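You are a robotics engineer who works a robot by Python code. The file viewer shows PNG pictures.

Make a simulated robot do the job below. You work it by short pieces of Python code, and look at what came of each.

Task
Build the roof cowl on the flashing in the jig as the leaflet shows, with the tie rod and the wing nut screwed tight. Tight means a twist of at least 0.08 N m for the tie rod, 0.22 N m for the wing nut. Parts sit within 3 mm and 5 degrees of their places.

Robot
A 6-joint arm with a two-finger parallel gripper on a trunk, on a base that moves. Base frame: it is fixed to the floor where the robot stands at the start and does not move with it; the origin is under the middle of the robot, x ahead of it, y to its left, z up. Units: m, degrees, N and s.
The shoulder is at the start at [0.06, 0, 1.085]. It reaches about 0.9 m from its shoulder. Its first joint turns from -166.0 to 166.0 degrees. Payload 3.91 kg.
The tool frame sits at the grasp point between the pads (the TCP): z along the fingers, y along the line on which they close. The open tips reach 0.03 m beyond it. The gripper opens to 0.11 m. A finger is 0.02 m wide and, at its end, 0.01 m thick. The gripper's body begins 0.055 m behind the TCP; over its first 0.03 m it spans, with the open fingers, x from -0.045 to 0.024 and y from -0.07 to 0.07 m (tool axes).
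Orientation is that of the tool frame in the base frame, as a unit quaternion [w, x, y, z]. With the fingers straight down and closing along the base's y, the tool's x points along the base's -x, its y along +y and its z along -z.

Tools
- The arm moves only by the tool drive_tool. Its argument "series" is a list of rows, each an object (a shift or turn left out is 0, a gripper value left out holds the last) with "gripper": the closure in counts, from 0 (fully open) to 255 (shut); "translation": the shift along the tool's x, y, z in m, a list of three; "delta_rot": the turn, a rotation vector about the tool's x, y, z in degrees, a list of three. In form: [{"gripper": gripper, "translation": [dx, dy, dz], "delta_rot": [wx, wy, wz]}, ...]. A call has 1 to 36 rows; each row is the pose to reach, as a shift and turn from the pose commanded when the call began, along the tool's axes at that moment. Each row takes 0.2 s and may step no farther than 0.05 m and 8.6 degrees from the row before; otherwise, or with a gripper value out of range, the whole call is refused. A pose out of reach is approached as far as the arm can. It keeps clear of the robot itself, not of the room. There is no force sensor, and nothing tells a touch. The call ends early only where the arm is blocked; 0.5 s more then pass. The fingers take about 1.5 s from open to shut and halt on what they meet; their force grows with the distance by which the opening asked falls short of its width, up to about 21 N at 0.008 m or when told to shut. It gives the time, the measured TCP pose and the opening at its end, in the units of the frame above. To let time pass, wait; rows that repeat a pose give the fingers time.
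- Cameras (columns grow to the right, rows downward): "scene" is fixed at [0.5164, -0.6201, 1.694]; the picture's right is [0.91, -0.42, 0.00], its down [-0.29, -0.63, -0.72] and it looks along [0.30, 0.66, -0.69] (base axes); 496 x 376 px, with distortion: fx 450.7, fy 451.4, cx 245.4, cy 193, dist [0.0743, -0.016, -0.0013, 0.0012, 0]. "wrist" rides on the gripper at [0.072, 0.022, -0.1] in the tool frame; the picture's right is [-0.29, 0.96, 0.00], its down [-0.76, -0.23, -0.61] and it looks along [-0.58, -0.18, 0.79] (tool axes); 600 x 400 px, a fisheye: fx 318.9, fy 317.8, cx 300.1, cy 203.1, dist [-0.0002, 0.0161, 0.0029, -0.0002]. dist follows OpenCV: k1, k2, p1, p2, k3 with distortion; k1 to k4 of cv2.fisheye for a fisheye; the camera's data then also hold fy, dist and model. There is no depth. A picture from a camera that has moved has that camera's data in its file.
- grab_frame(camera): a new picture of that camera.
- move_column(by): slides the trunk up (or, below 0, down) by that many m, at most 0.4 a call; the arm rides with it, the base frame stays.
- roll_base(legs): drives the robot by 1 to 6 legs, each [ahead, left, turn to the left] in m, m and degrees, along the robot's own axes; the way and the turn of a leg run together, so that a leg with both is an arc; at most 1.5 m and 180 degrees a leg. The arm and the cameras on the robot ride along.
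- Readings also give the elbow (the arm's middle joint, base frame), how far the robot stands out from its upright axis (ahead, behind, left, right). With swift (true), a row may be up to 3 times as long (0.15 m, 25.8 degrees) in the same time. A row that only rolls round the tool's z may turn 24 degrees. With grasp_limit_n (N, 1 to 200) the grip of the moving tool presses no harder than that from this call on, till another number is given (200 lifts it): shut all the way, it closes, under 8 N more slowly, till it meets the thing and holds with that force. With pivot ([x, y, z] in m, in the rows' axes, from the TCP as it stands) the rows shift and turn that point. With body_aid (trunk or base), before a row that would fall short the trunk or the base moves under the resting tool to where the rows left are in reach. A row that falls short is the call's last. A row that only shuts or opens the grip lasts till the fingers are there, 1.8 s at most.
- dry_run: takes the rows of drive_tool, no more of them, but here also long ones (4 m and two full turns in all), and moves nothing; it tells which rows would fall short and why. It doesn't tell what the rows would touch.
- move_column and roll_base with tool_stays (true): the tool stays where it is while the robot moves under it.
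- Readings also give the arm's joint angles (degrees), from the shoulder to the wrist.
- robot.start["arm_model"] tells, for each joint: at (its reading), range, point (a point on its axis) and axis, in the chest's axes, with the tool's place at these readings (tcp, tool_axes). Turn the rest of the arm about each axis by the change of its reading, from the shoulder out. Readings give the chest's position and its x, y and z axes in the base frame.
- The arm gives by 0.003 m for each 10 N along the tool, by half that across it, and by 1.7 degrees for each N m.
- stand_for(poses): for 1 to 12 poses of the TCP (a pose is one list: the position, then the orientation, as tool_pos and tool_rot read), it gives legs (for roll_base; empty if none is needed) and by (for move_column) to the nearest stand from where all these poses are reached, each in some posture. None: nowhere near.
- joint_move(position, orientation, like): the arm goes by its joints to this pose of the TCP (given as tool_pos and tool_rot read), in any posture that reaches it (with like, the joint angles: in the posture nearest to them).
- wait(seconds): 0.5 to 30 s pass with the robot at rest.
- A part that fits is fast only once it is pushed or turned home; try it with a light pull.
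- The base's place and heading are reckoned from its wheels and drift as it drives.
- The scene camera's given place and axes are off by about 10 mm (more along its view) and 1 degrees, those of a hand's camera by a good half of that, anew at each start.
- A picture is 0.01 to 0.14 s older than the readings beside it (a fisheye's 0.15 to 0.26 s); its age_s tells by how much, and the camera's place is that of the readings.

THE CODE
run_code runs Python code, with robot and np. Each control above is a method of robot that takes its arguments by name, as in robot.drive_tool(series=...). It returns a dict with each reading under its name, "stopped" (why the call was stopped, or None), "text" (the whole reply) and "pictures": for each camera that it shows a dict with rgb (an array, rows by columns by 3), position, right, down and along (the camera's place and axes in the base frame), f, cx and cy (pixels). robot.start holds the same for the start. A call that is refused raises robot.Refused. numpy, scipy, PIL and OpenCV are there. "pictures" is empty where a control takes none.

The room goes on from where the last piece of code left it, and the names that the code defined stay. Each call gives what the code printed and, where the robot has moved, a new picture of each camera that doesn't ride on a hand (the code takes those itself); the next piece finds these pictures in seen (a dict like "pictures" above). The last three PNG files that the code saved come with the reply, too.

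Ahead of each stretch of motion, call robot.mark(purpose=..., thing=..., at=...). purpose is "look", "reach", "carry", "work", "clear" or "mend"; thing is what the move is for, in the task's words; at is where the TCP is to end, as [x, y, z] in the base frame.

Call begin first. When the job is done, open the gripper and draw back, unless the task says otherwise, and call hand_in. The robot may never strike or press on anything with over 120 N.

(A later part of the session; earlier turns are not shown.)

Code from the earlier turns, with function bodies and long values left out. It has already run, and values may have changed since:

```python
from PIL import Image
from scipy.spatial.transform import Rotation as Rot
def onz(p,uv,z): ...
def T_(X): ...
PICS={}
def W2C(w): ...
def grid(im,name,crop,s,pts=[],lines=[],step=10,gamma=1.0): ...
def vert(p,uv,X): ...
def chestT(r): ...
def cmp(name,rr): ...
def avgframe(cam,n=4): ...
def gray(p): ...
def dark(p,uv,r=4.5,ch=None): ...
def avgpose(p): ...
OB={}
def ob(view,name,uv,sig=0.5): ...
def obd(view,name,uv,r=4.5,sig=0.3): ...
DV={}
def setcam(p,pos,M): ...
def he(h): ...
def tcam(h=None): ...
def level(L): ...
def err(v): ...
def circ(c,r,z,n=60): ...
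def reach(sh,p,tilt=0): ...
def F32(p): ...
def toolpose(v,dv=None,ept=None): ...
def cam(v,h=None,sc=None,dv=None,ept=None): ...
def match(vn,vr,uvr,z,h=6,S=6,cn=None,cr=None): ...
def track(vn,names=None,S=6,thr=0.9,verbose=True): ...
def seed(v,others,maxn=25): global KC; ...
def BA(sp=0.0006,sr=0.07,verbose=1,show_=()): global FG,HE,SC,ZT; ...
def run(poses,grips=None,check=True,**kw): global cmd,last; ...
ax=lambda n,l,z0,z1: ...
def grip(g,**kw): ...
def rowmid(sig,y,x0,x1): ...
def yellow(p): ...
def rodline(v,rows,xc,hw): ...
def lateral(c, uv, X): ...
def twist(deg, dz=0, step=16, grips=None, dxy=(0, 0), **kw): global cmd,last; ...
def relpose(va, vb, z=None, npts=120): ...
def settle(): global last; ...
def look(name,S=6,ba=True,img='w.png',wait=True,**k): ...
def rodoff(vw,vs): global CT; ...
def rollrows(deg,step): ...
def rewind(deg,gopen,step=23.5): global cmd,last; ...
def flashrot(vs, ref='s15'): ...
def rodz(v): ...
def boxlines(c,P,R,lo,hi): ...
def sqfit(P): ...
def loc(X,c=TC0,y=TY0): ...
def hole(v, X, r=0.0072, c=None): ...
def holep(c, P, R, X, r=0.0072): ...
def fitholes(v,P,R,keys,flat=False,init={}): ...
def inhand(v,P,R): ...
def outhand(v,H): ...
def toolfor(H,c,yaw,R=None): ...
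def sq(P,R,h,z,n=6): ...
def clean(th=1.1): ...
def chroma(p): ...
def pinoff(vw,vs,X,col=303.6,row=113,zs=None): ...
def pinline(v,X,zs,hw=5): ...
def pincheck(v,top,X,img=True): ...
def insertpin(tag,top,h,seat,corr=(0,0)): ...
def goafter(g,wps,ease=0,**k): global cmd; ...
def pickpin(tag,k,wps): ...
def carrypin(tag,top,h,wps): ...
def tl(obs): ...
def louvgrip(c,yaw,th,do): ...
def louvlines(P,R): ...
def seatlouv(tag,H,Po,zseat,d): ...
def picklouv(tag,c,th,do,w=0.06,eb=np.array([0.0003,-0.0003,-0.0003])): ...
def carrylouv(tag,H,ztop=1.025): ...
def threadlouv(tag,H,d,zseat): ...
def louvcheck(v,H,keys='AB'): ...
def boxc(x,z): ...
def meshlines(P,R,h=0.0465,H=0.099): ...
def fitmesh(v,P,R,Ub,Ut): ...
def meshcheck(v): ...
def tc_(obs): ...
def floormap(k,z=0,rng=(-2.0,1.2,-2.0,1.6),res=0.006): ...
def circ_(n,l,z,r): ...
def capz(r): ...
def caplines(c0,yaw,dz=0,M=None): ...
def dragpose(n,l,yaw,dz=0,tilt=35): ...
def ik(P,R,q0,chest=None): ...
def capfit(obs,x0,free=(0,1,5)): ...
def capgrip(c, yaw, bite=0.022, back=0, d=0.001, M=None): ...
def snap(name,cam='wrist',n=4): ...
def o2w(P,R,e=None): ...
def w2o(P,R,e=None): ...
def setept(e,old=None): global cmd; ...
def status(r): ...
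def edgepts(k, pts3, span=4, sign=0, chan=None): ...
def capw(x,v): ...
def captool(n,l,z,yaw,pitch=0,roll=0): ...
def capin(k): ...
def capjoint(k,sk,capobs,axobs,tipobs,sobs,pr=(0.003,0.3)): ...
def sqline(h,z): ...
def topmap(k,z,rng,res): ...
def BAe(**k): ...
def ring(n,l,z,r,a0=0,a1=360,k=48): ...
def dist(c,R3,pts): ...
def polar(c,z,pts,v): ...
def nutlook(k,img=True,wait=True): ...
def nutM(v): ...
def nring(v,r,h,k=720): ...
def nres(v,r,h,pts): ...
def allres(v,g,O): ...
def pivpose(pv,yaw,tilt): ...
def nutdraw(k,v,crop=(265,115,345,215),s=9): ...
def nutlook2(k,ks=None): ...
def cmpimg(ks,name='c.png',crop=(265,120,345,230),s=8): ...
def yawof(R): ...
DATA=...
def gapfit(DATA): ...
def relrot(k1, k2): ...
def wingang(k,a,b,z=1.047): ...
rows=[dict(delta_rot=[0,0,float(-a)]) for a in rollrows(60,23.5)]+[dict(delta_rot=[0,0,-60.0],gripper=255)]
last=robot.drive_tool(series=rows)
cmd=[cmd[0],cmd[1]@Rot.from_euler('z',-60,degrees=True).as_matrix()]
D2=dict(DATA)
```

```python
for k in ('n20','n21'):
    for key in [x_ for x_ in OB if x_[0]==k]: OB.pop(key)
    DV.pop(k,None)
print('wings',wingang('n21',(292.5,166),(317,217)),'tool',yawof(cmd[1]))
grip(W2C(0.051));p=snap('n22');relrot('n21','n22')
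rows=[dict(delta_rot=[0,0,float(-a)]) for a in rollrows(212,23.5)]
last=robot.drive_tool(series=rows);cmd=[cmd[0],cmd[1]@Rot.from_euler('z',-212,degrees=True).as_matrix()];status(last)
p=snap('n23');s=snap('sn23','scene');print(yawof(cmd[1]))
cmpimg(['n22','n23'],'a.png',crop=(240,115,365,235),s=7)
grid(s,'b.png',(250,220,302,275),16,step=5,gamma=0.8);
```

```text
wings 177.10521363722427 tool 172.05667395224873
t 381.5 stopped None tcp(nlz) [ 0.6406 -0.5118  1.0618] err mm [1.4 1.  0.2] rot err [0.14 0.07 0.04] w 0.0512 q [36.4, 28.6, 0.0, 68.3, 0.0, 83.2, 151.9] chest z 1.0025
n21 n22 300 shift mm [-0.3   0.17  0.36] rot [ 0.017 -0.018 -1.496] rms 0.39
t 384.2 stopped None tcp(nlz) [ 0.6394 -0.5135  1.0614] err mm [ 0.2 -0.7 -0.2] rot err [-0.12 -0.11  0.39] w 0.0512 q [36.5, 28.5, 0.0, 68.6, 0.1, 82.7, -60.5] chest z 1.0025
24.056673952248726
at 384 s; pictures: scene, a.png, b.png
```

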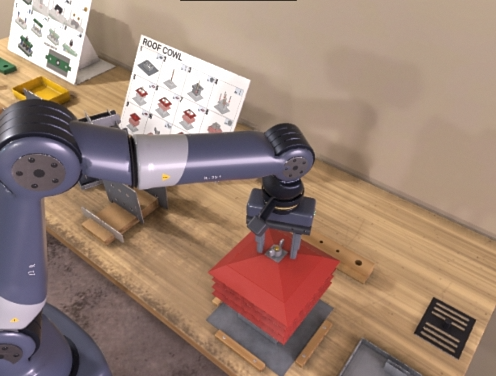

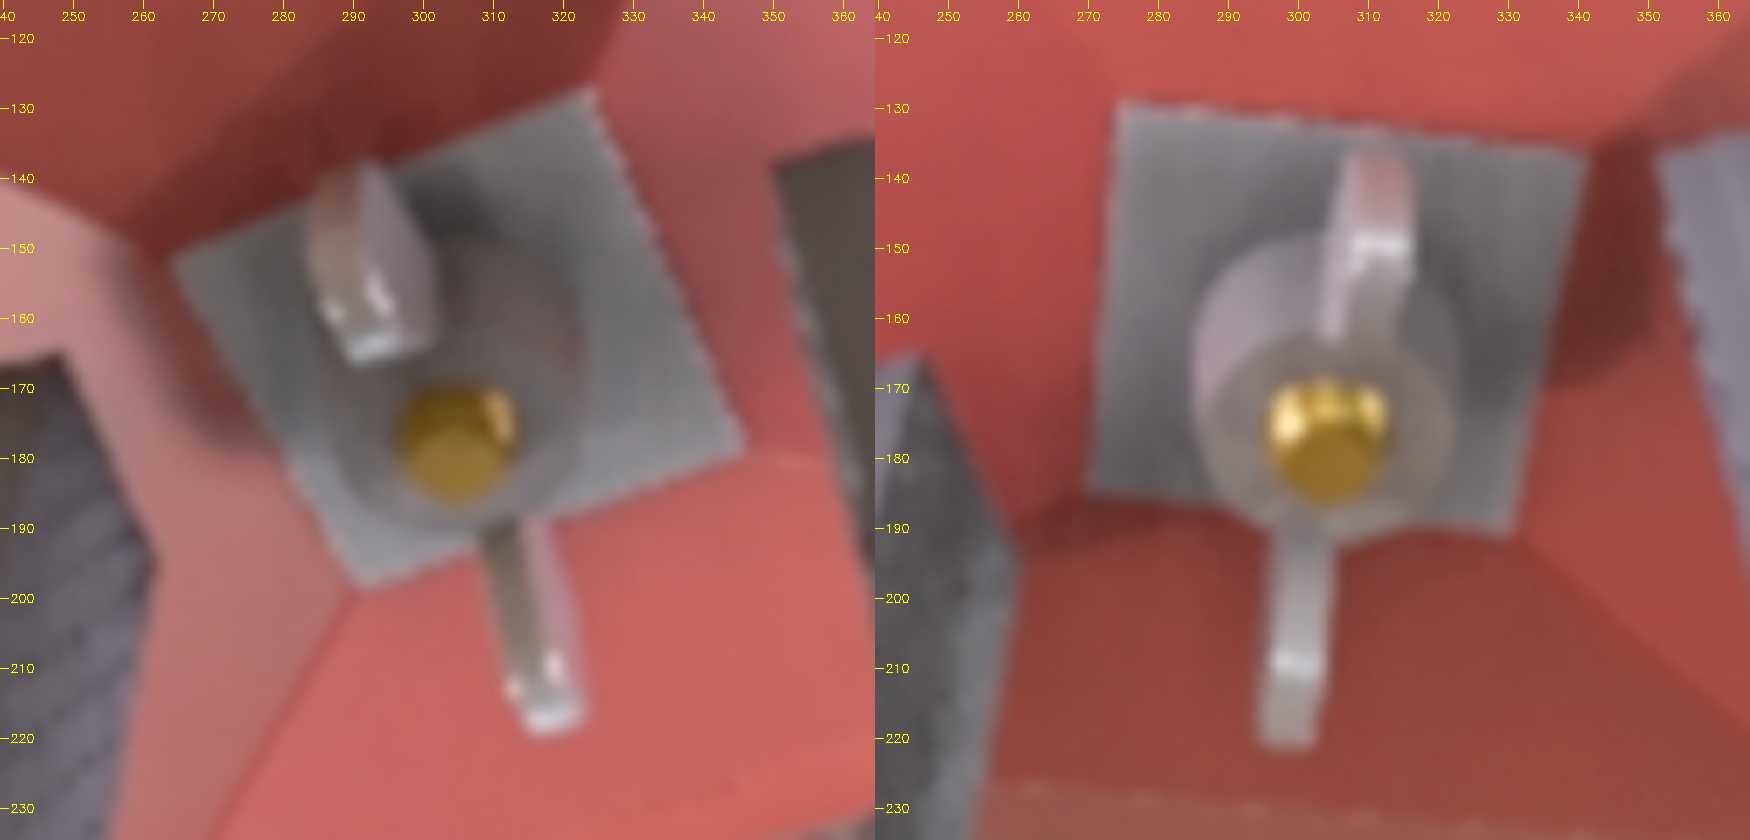

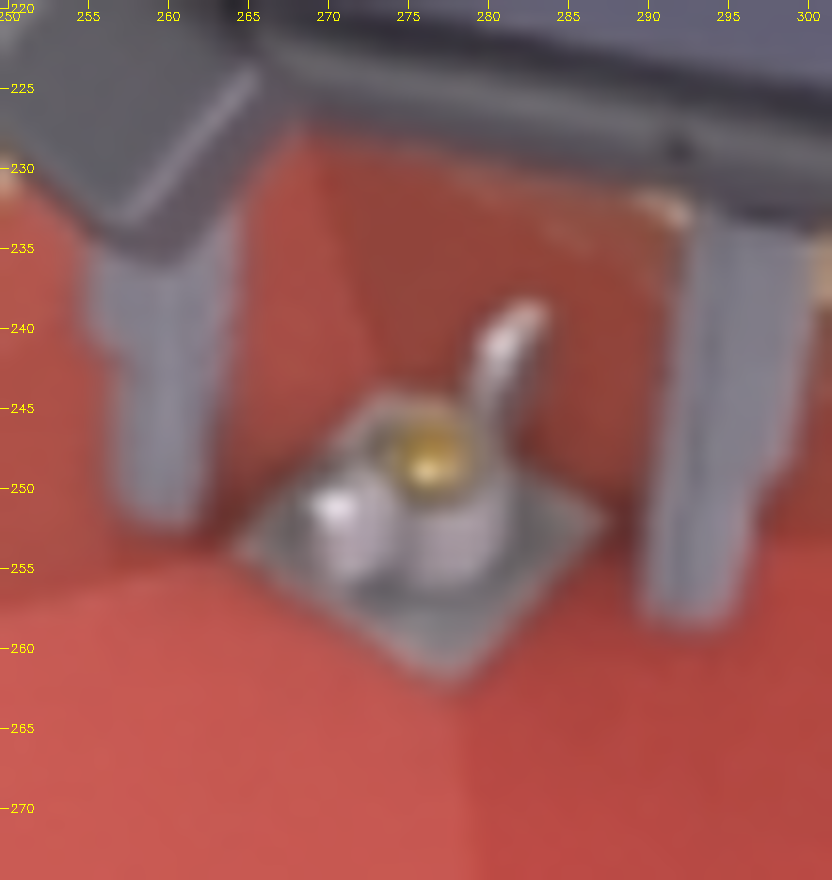

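```python
D3={k:v for k,v in D2.items() if k!='n20'}
D3['n22']=dict(adv=1213,pl=[('BR',(324.3,126.7)),('BL',(263.7,151.5)),('FL',(291.3,199.3)),('FR',(346.3,179.3))],top=(304.8,176.3),bot=[(306,147.5),(318,152),(323,161)],rim=[(286.3,176),(322.5,176),(303,191.3)])
D3['n23']=dict(adv=1213,pl=[('FR',(274,128.5)),('FL',(342,136.5)),('BL',(330.7,191.7)),('BR',(269.3,184.7))],top=(304.0,177.2),bot=[(302,147.7),(290,152.5),(285,163),(323,163)],rim=[(285.7,177),(322.3,177),(307,192.4),(300,162.6)])
vg=gapfit(D3);vg=gapfit({k:D3[k] for k in ('n22','n23','n18','n14')})
grip(255)
twist(55,step=9);settle()
p=snap('n24');s=snap('sn24','scene');print(err('n24'))
cmpimg(['n23','n24'],'c.png',crop=(240,115,365,235),s=7)
```

```text
[ 0.6382 -0.5123  1.0439  0.0126  0.0084  0.0094  0.0163 -0.6005] rms 0.73
gap at start mm 4.34 +- 0.35 deg 1249
[ 0.6383 -0.5123  1.0439  0.0123  0.0085  0.0095  0.0162 -0.1533] rms 0.67
gap at start mm 4.57 +- 0.37 deg 1315
t 385.1 stopped None tcp(nlz) [ 0.6399 -0.5133  1.0615] err mm [ 0.7 -0.5 -0.1] rot err [0.   0.   0.14] w 0.0166 q [36.4, 28.6, 0.0, 68.5, 0.0, 82.9, -60.2] chest z 1.0025
t 387.0 stopped None tcp(nlz) [ 0.6399 -0.5135  1.0615] err mm [ 0.7 -0.7 -0.1] rot err [-0.14  0.21  0.15] w 0.0163 q [36.3, 28.6, 0.0, 68.4, -0.3, 83.0, -5.1] chest z 1.0025
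(array([ 0.0002, -0.0005, -0.0006]), array([-0.1792,  0.2195,  0.1742]))
at 388 s; pictures: scene, c.png
```

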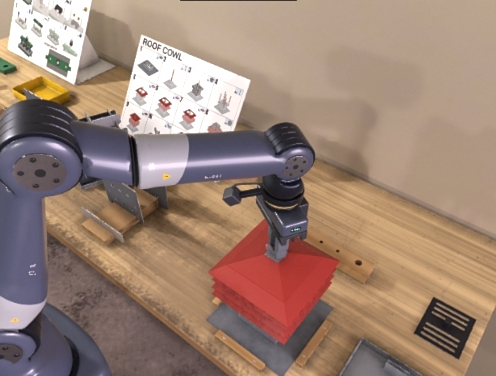

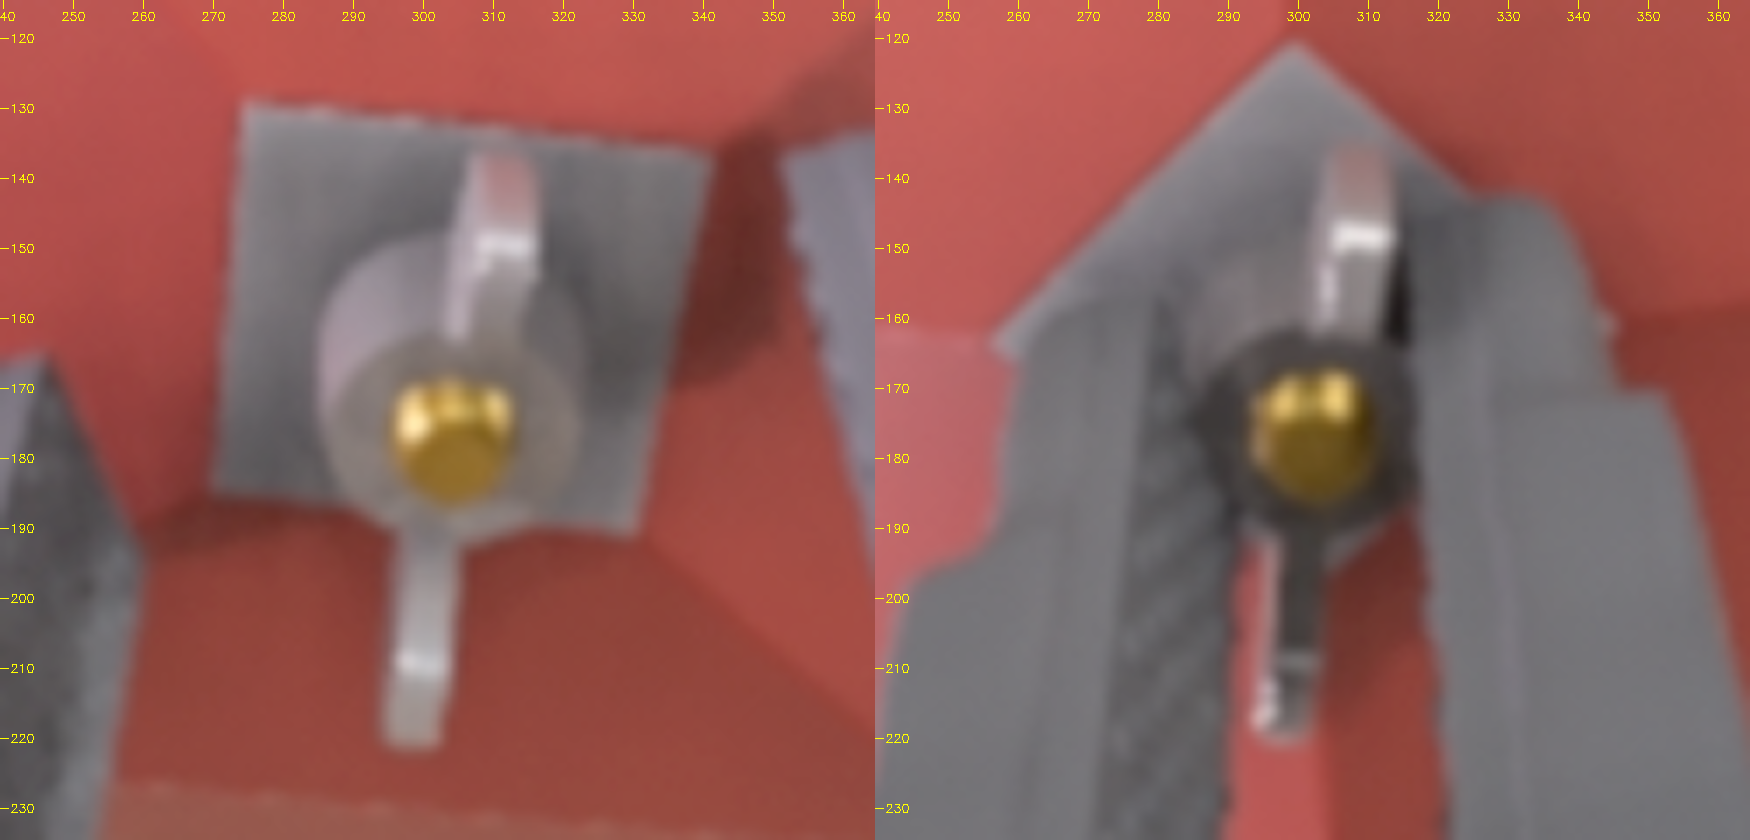

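```python
twist(55,step=9);settle()
p=snap('n25');s=snap('sn25','scene');print(err('n25'),last['grip_width'])
cmpimg(['n24','n25'],'a.png',crop=(240,115,365,235),s=7)
```

```text
t 389.5 stopped None tcp(nlz) [ 0.6395 -0.5137  1.0613] err mm [ 0.3 -0.9 -0.3] rot err [-0.1  -0.06 -0.12] w 0.0163 q [36.4, 28.5, 0.0, 68.6, -0.2, 82.7, 50.1] chest z 1.0025
(array([-0.0001, -0.0005, -0.0012]), array([-0.1733, -0.0117, -0.1535])) 0.0163
at 390 s; pictures: scene, a.png
```

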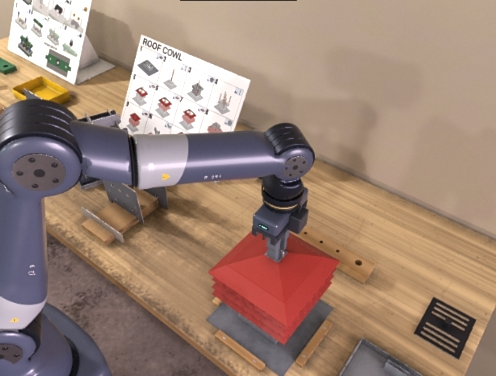

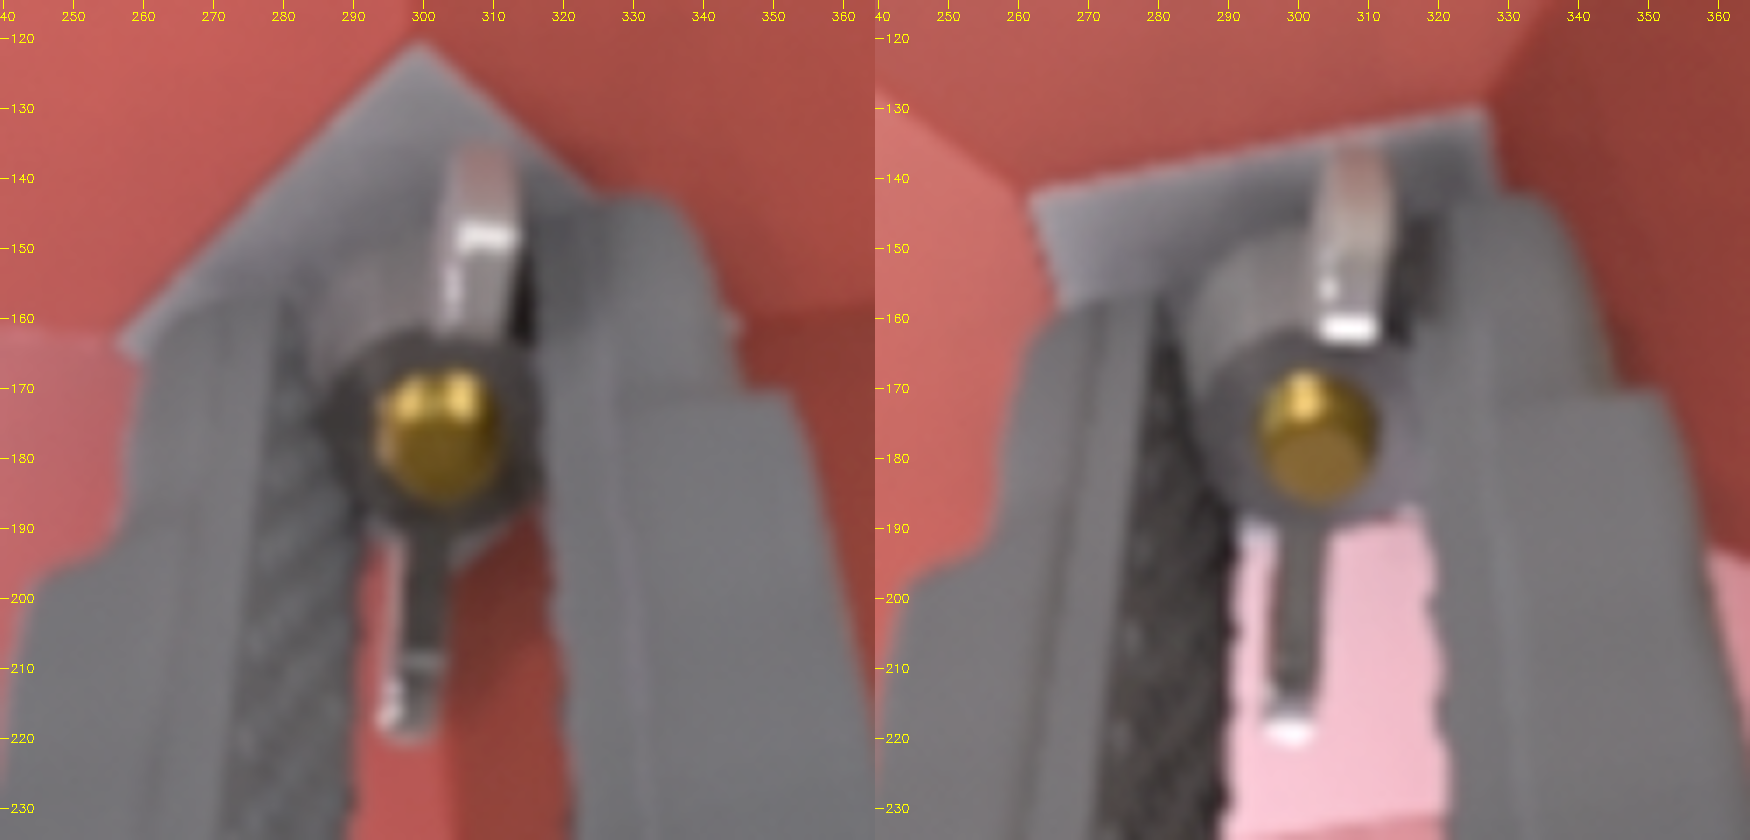

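```python
twist(57,step=10);settle()
p=snap('n26');s=snap('sn26','scene');print(err('n26'),last['grip_width'])
cmpimg(['n25','n26'],'b.png',crop=(240,115,365,235),s=7)
```

```text
t 391.8 stopped None tcp(nlz) [ 0.6392 -0.5136  1.0612] err mm [ 0.  -0.8 -0.4] rot err [-0.02  0.23  0.12] w 0.0163 q [36.4, 28.6, 0.0, 68.5, -0.1, 82.9, 106.9] chest z 1.0025
(array([-0.0007, -0.0002, -0.0011]), array([-0.0657,  0.1018, -0.0201])) 0.0163
at 392 s; pictures: scene, b.png
```

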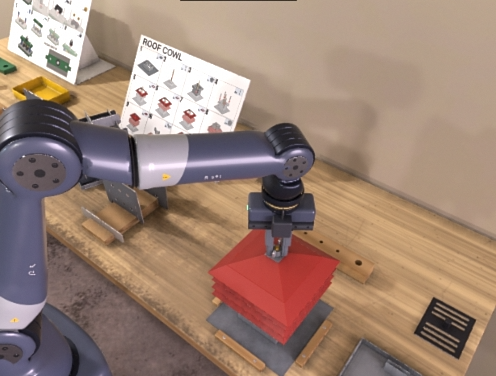

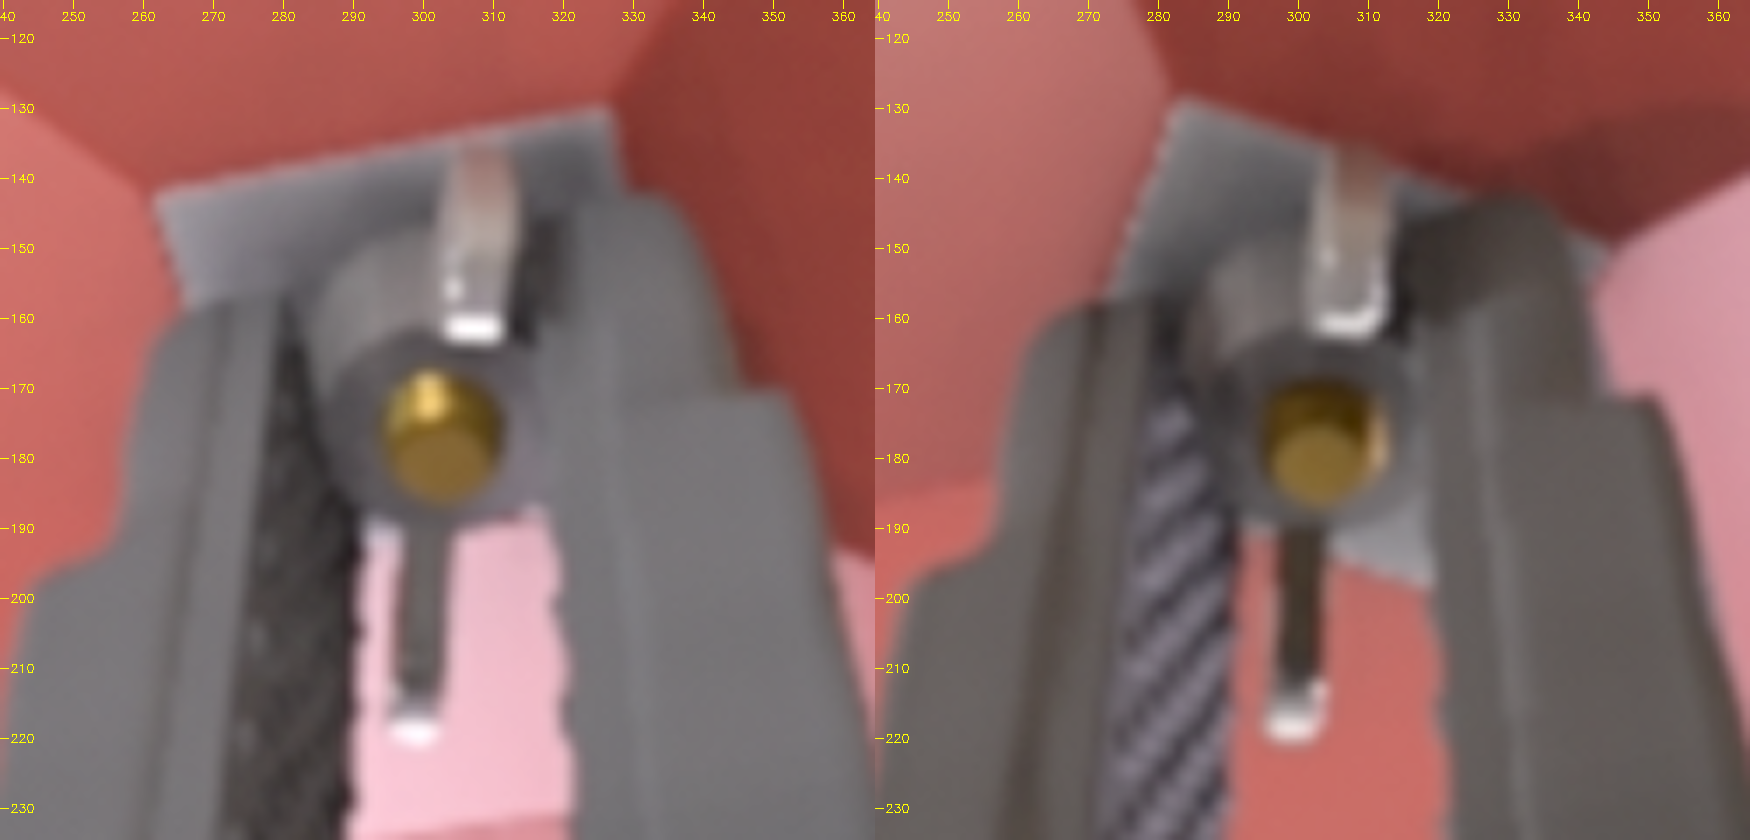

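```python
twist(57,step=10);settle()
p=snap('n27');s=snap('sn27','scene');print(err('n27'),last['grip_width'])
cmpimg(['n26','n27'],'c.png',crop=(240,115,365,235),s=7)
```

```text
t 394.3 stopped None tcp(nlz) [ 0.6393 -0.5134  1.0612] err mm [ 0.1 -0.6 -0.4] rot err [0.   0.   0.15] w 0.0162 q [36.4, 28.6, 0.0, 68.6, -0.1, 82.9, 163.8] chest z 1.0025
(array([-0.0008, -0.    , -0.001 ]), array([-0.0121,  0.0964,  0.0816])) 0.0162
at 395 s; pictures: scene, c.png
```

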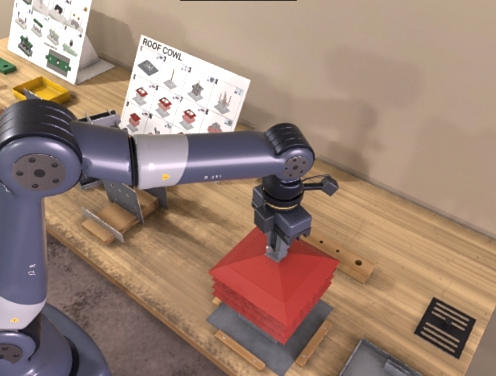

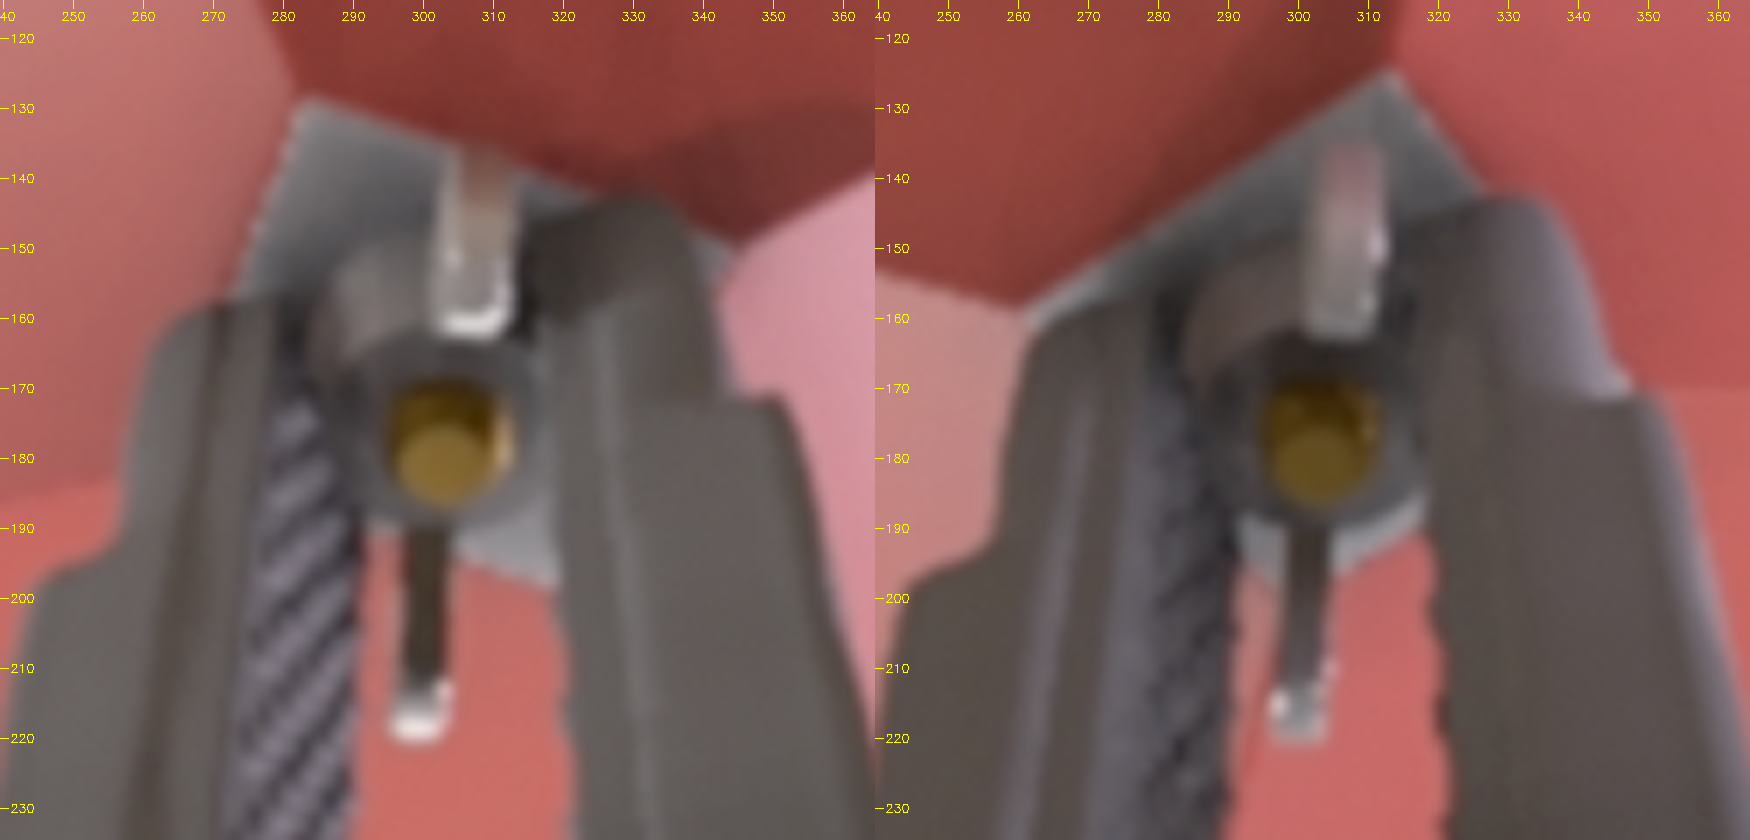

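```python
print('wings',wingang('n27',(305.5,161),(300.3,218)),'tool',yawof(cmd[1]))
rewind(183,W2C(0.051))
grip(255);p=snap('n28')
twist(55,step=9);settle()
p=snap('n29');s=snap('sn29','scene');print(err('n28'),err('n29'),last['grip_width'])
cmpimg(['n28','n29'],'a.png',crop=(240,115,365,235),s=7)
```

```text
wings 139.22531627342053 tool 160.05667395224873
t 397.7 stopped None tcp(nlz) [ 0.6399 -0.5125  1.0608] err mm [ 0.7  0.3 -0.8] rot err [-0.17  0.19  0.25] w 0.0509 q [36.4, 28.7, 0.0, 68.5, -0.1, 82.9, -19.1] chest z 1.0025
t 398.6 stopped None tcp(nlz) [ 0.6402 -0.5127  1.061 ] err mm [ 1.   0.1 -0.6] rot err [-0.23  0.34  0.25] w 0.0162 q [36.3, 28.7, 0.0, 68.4, -0.2, 82.9, -19.0] chest z 1.0025
t 400.6 stopped None tcp(nlz) [ 0.6396 -0.514   1.0611] err mm [ 0.4 -1.2 -0.5] rot err [-0.47  0.2   0.14] w 0.0163 q [36.3, 28.6, 0.0, 68.6, -0.3, 82.7, 36.0] chest z 1.0025
(array([ 0.0007,  0.    , -0.0013]), array([-0.1688,  0.231 ,  0.1665])) (array([-0.0001, -0.001 , -0.0013]), array([-0.2701, -0.0168, -0.1883])) 0.0163
at 401 s; pictures: scene, a.png
```

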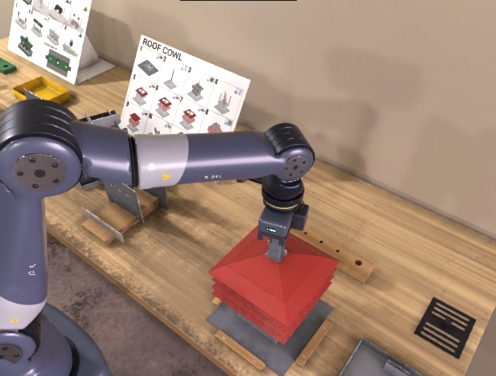

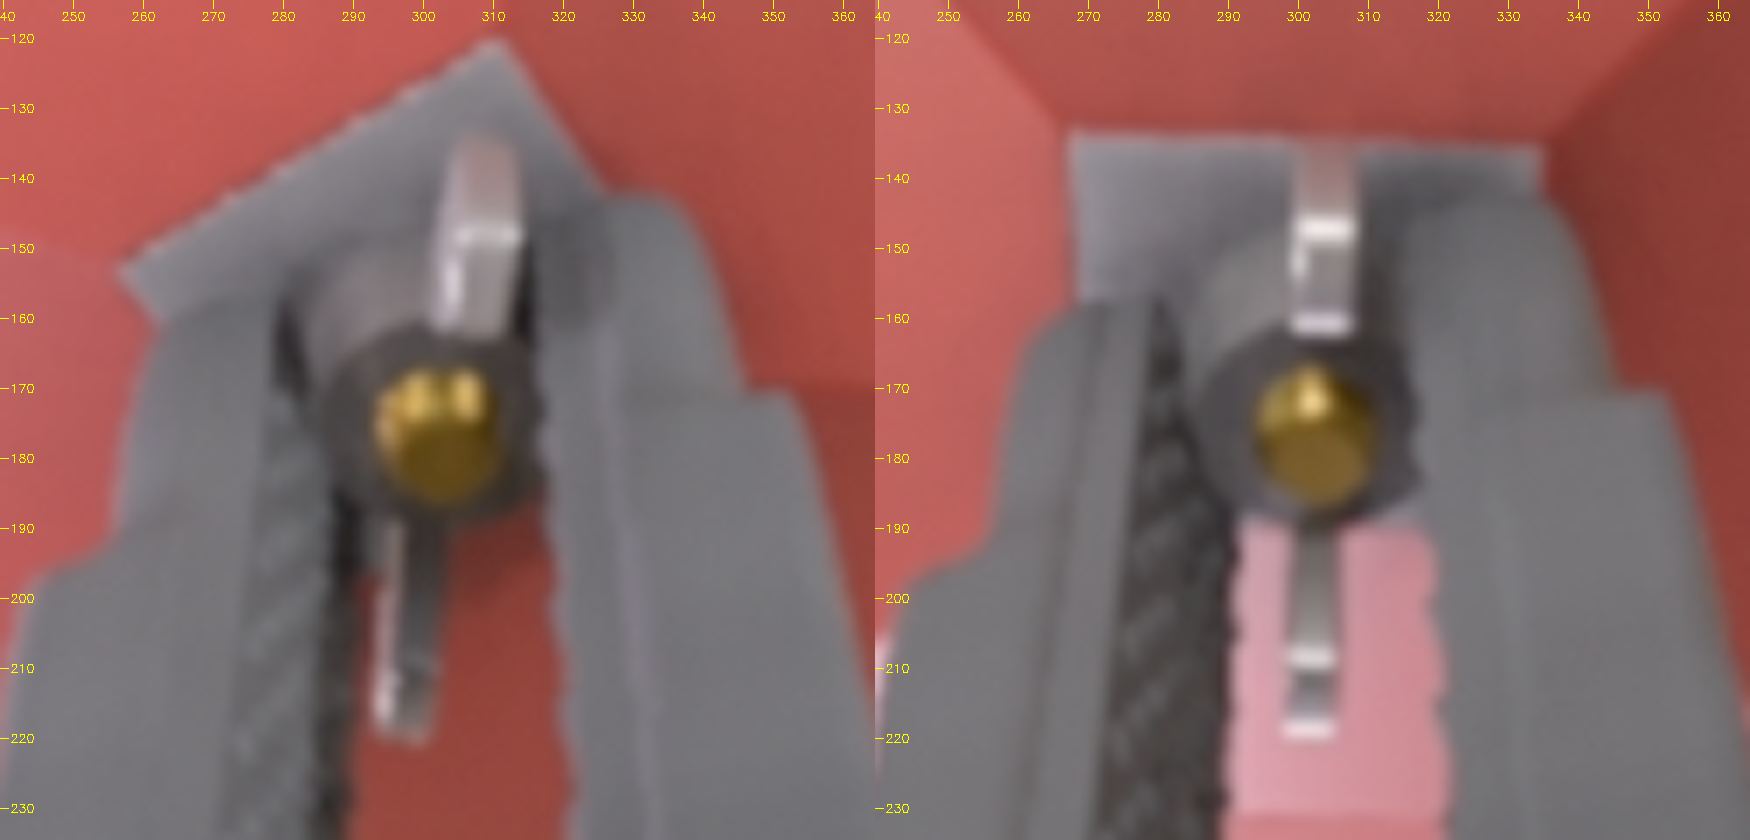

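```python
twist(35,step=7);settle()
p=snap('n30');s=snap('sn30','scene');print(err('n30'),last['grip_width'])
cmpimg(['n29','n30'],'b.png',crop=(240,115,365,235),s=7)
Image.fromarray(np.hstack([grid(PICS[k],None,(190,200,360,376),5,step=20) for k in ('sn29','sn30')])).save('c.png')
```

```text
t 402.6 stopped None tcp(nlz) [ 0.6396 -0.5123  1.0607] err mm [ 0.4  0.5 -0.9] rot err [0.12 0.3  0.16] w 0.0168 q [36.3, 28.8, 0.0, 68.3, -0.1, 83.3, 70.9] chest z 1.0025
(array([-0.0001,  0.0006, -0.0012]), array([0.1281, 0.3134, 0.1655])) 0.0168
at 403 s; pictures: scene, b.png, c.png
```

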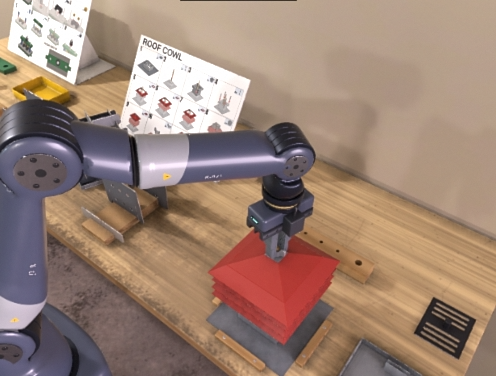

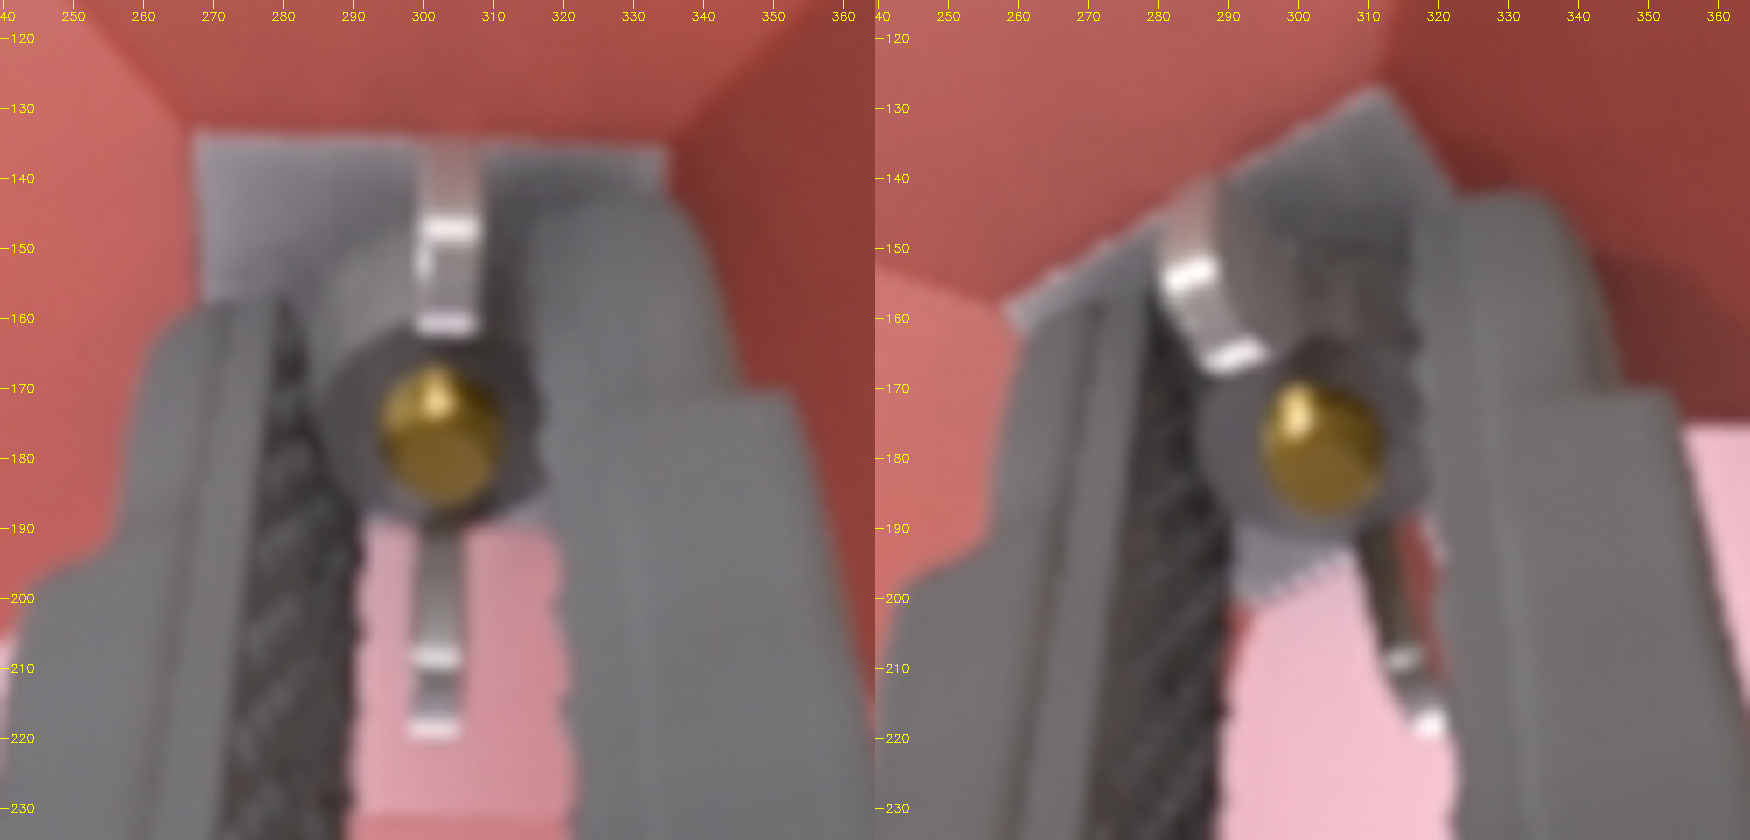

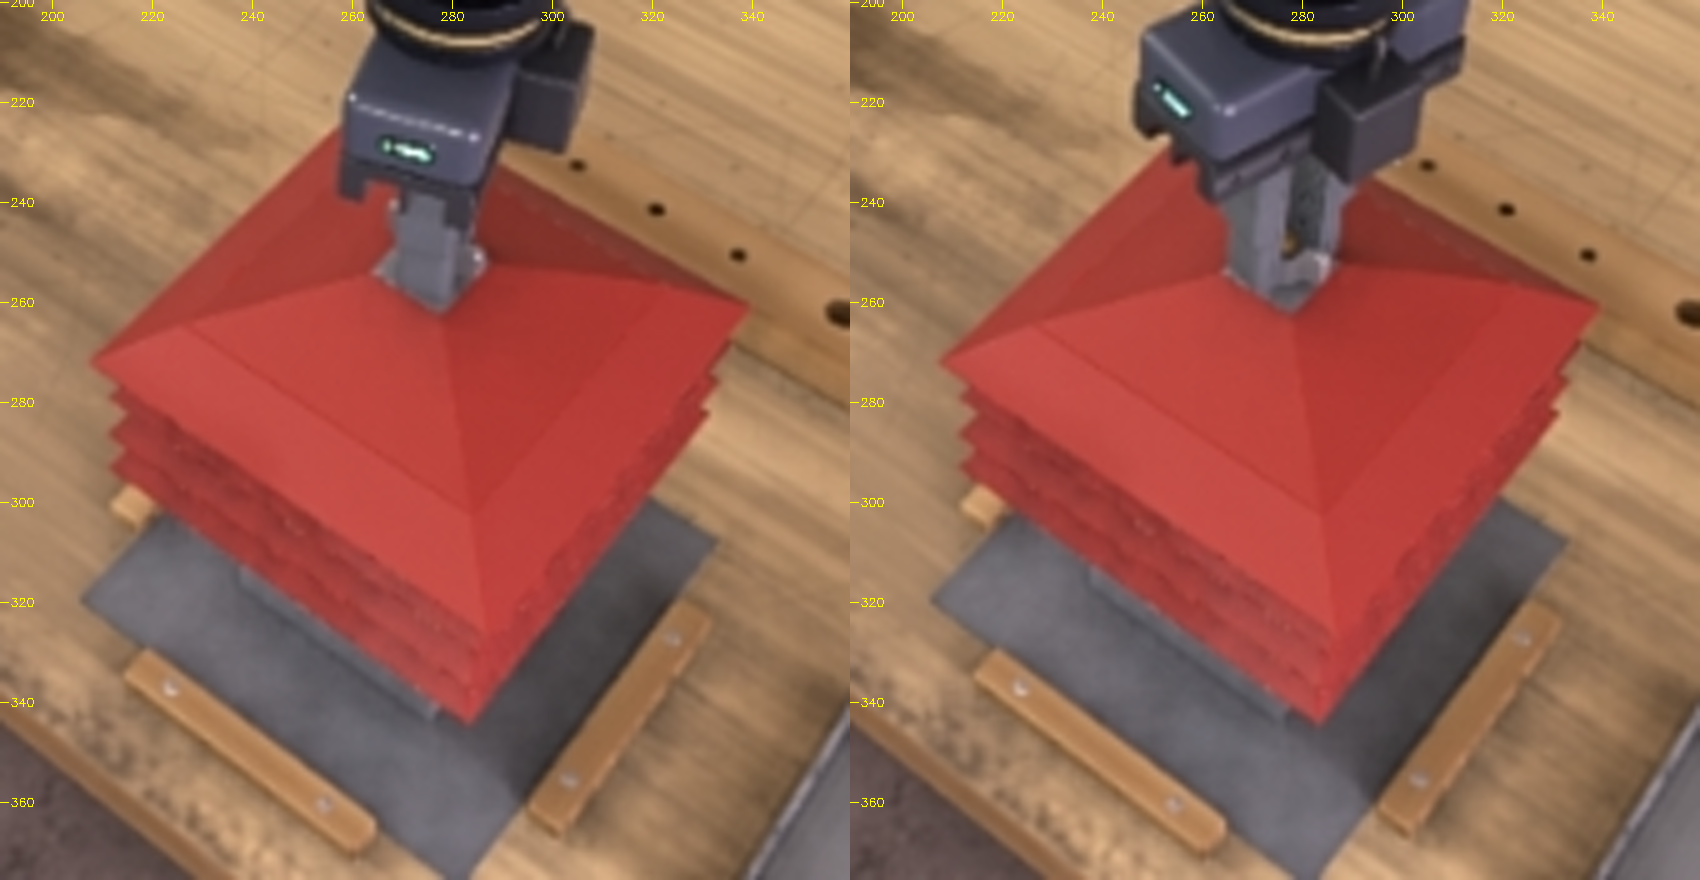

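```python
print('wings',wingang('n29',(303.6,147.2),(301.6,208.5)),'->',wingang('n30',(284.5,153.5),(315,209)),'tool',yawof(cmd[1])%180)
twist(25,step=5);settle()
p=snap('n31');s=snap('sn31','scene');print(err('n31'),last['grip_width'],last['joint angles'])
cmpimg(['n30','n31'],'a.png',crop=(240,115,365,235),s=7)
```

```text
wings 89.63119767180982 -> 81.01845549532493 tool 73.05667395224872
t 404.6 stopped None tcp(nlz) [ 0.6386 -0.5133  1.0612] err mm [-0.6 -0.5 -0.4] rot err [-0.13  0.09  0.57] w 0.0164 q [36.4, 28.7, 0.0, 68.3, -0.1, 83.0, 95.3] chest z 1.0025
(array([-0.0008,  0.0001, -0.0008]), array([-0.1121,  0.1895,  0.2663])) 0.0164 [36.4, 28.7, 0.0, 68.3, -0.2, 83.1, 95.7]
at 405 s; pictures: scene, a.png
```

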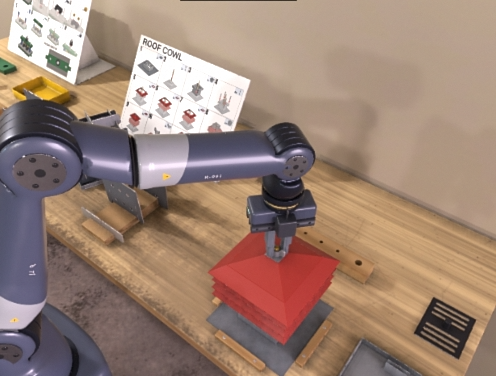

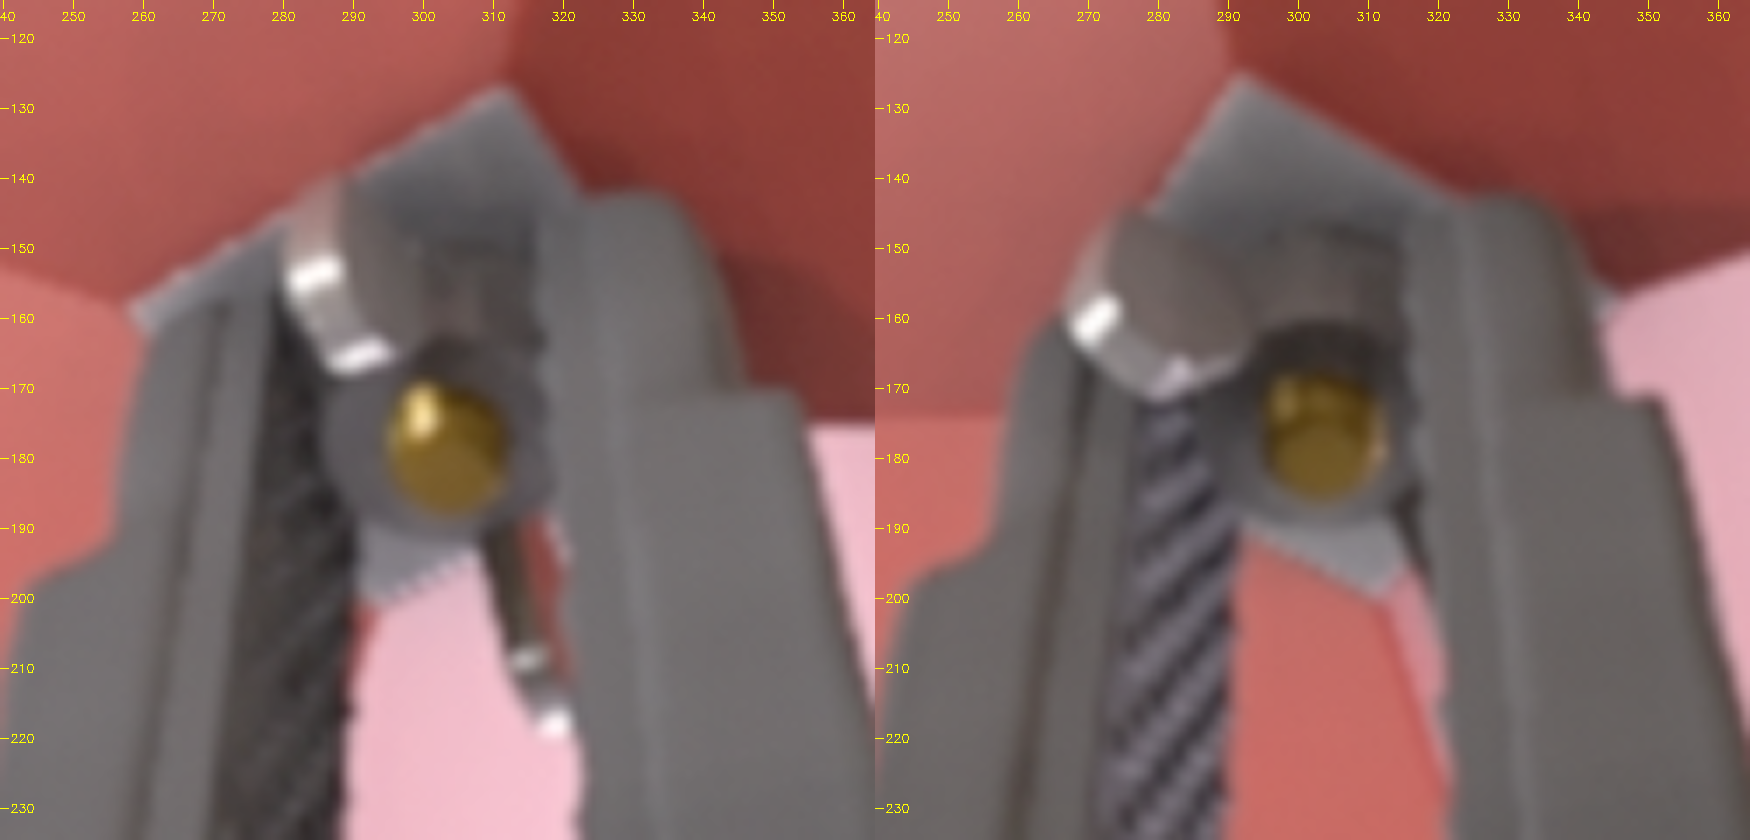

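```python
twist(6,step=3);settle();status(last)
p=snap('n32');s=snap('sn32','scene');print(err('n32'),last['grip_width'],last['joint angles'])
cmpimg(['n31','n32'],'b.png',crop=(240,115,365,235),s=7)
Image.fromarray(np.hstack([grid(PICS[k],None,(190,200,360,376),5,step=20) for k in ('sn30','sn32')])).save('c.png')
```

```text
t 405.8 stopped None tcp(nlz) [ 0.6387 -0.5133  1.0613] err mm [-0.5 -0.5 -0.3] rot err [0.1  0.13 0.75] w 0.0167 q [36.4, 28.7, 0.0, 68.2, 0.0, 83.2, 101.1] chest z 1.0025
t 406.3 stopped None tcp(nlz) [ 0.6387 -0.5133  1.0613] err mm [-0.5 -0.5 -0.3] rot err [0.21 0.14 0.5 ] w 0.0167 q [36.5, 28.7, 0.0, 68.3, 0.0, 83.2, 101.3] chest z 1.0025
(array([-0.0004, -0.0004, -0.0006]), array([0.1763, 0.1721, 0.5492])) 0.0167 [36.5, 28.7, 0.0, 68.3, 0.0, 83.2, 101.3]
at 406 s; pictures: scene, b.png, c.png
```

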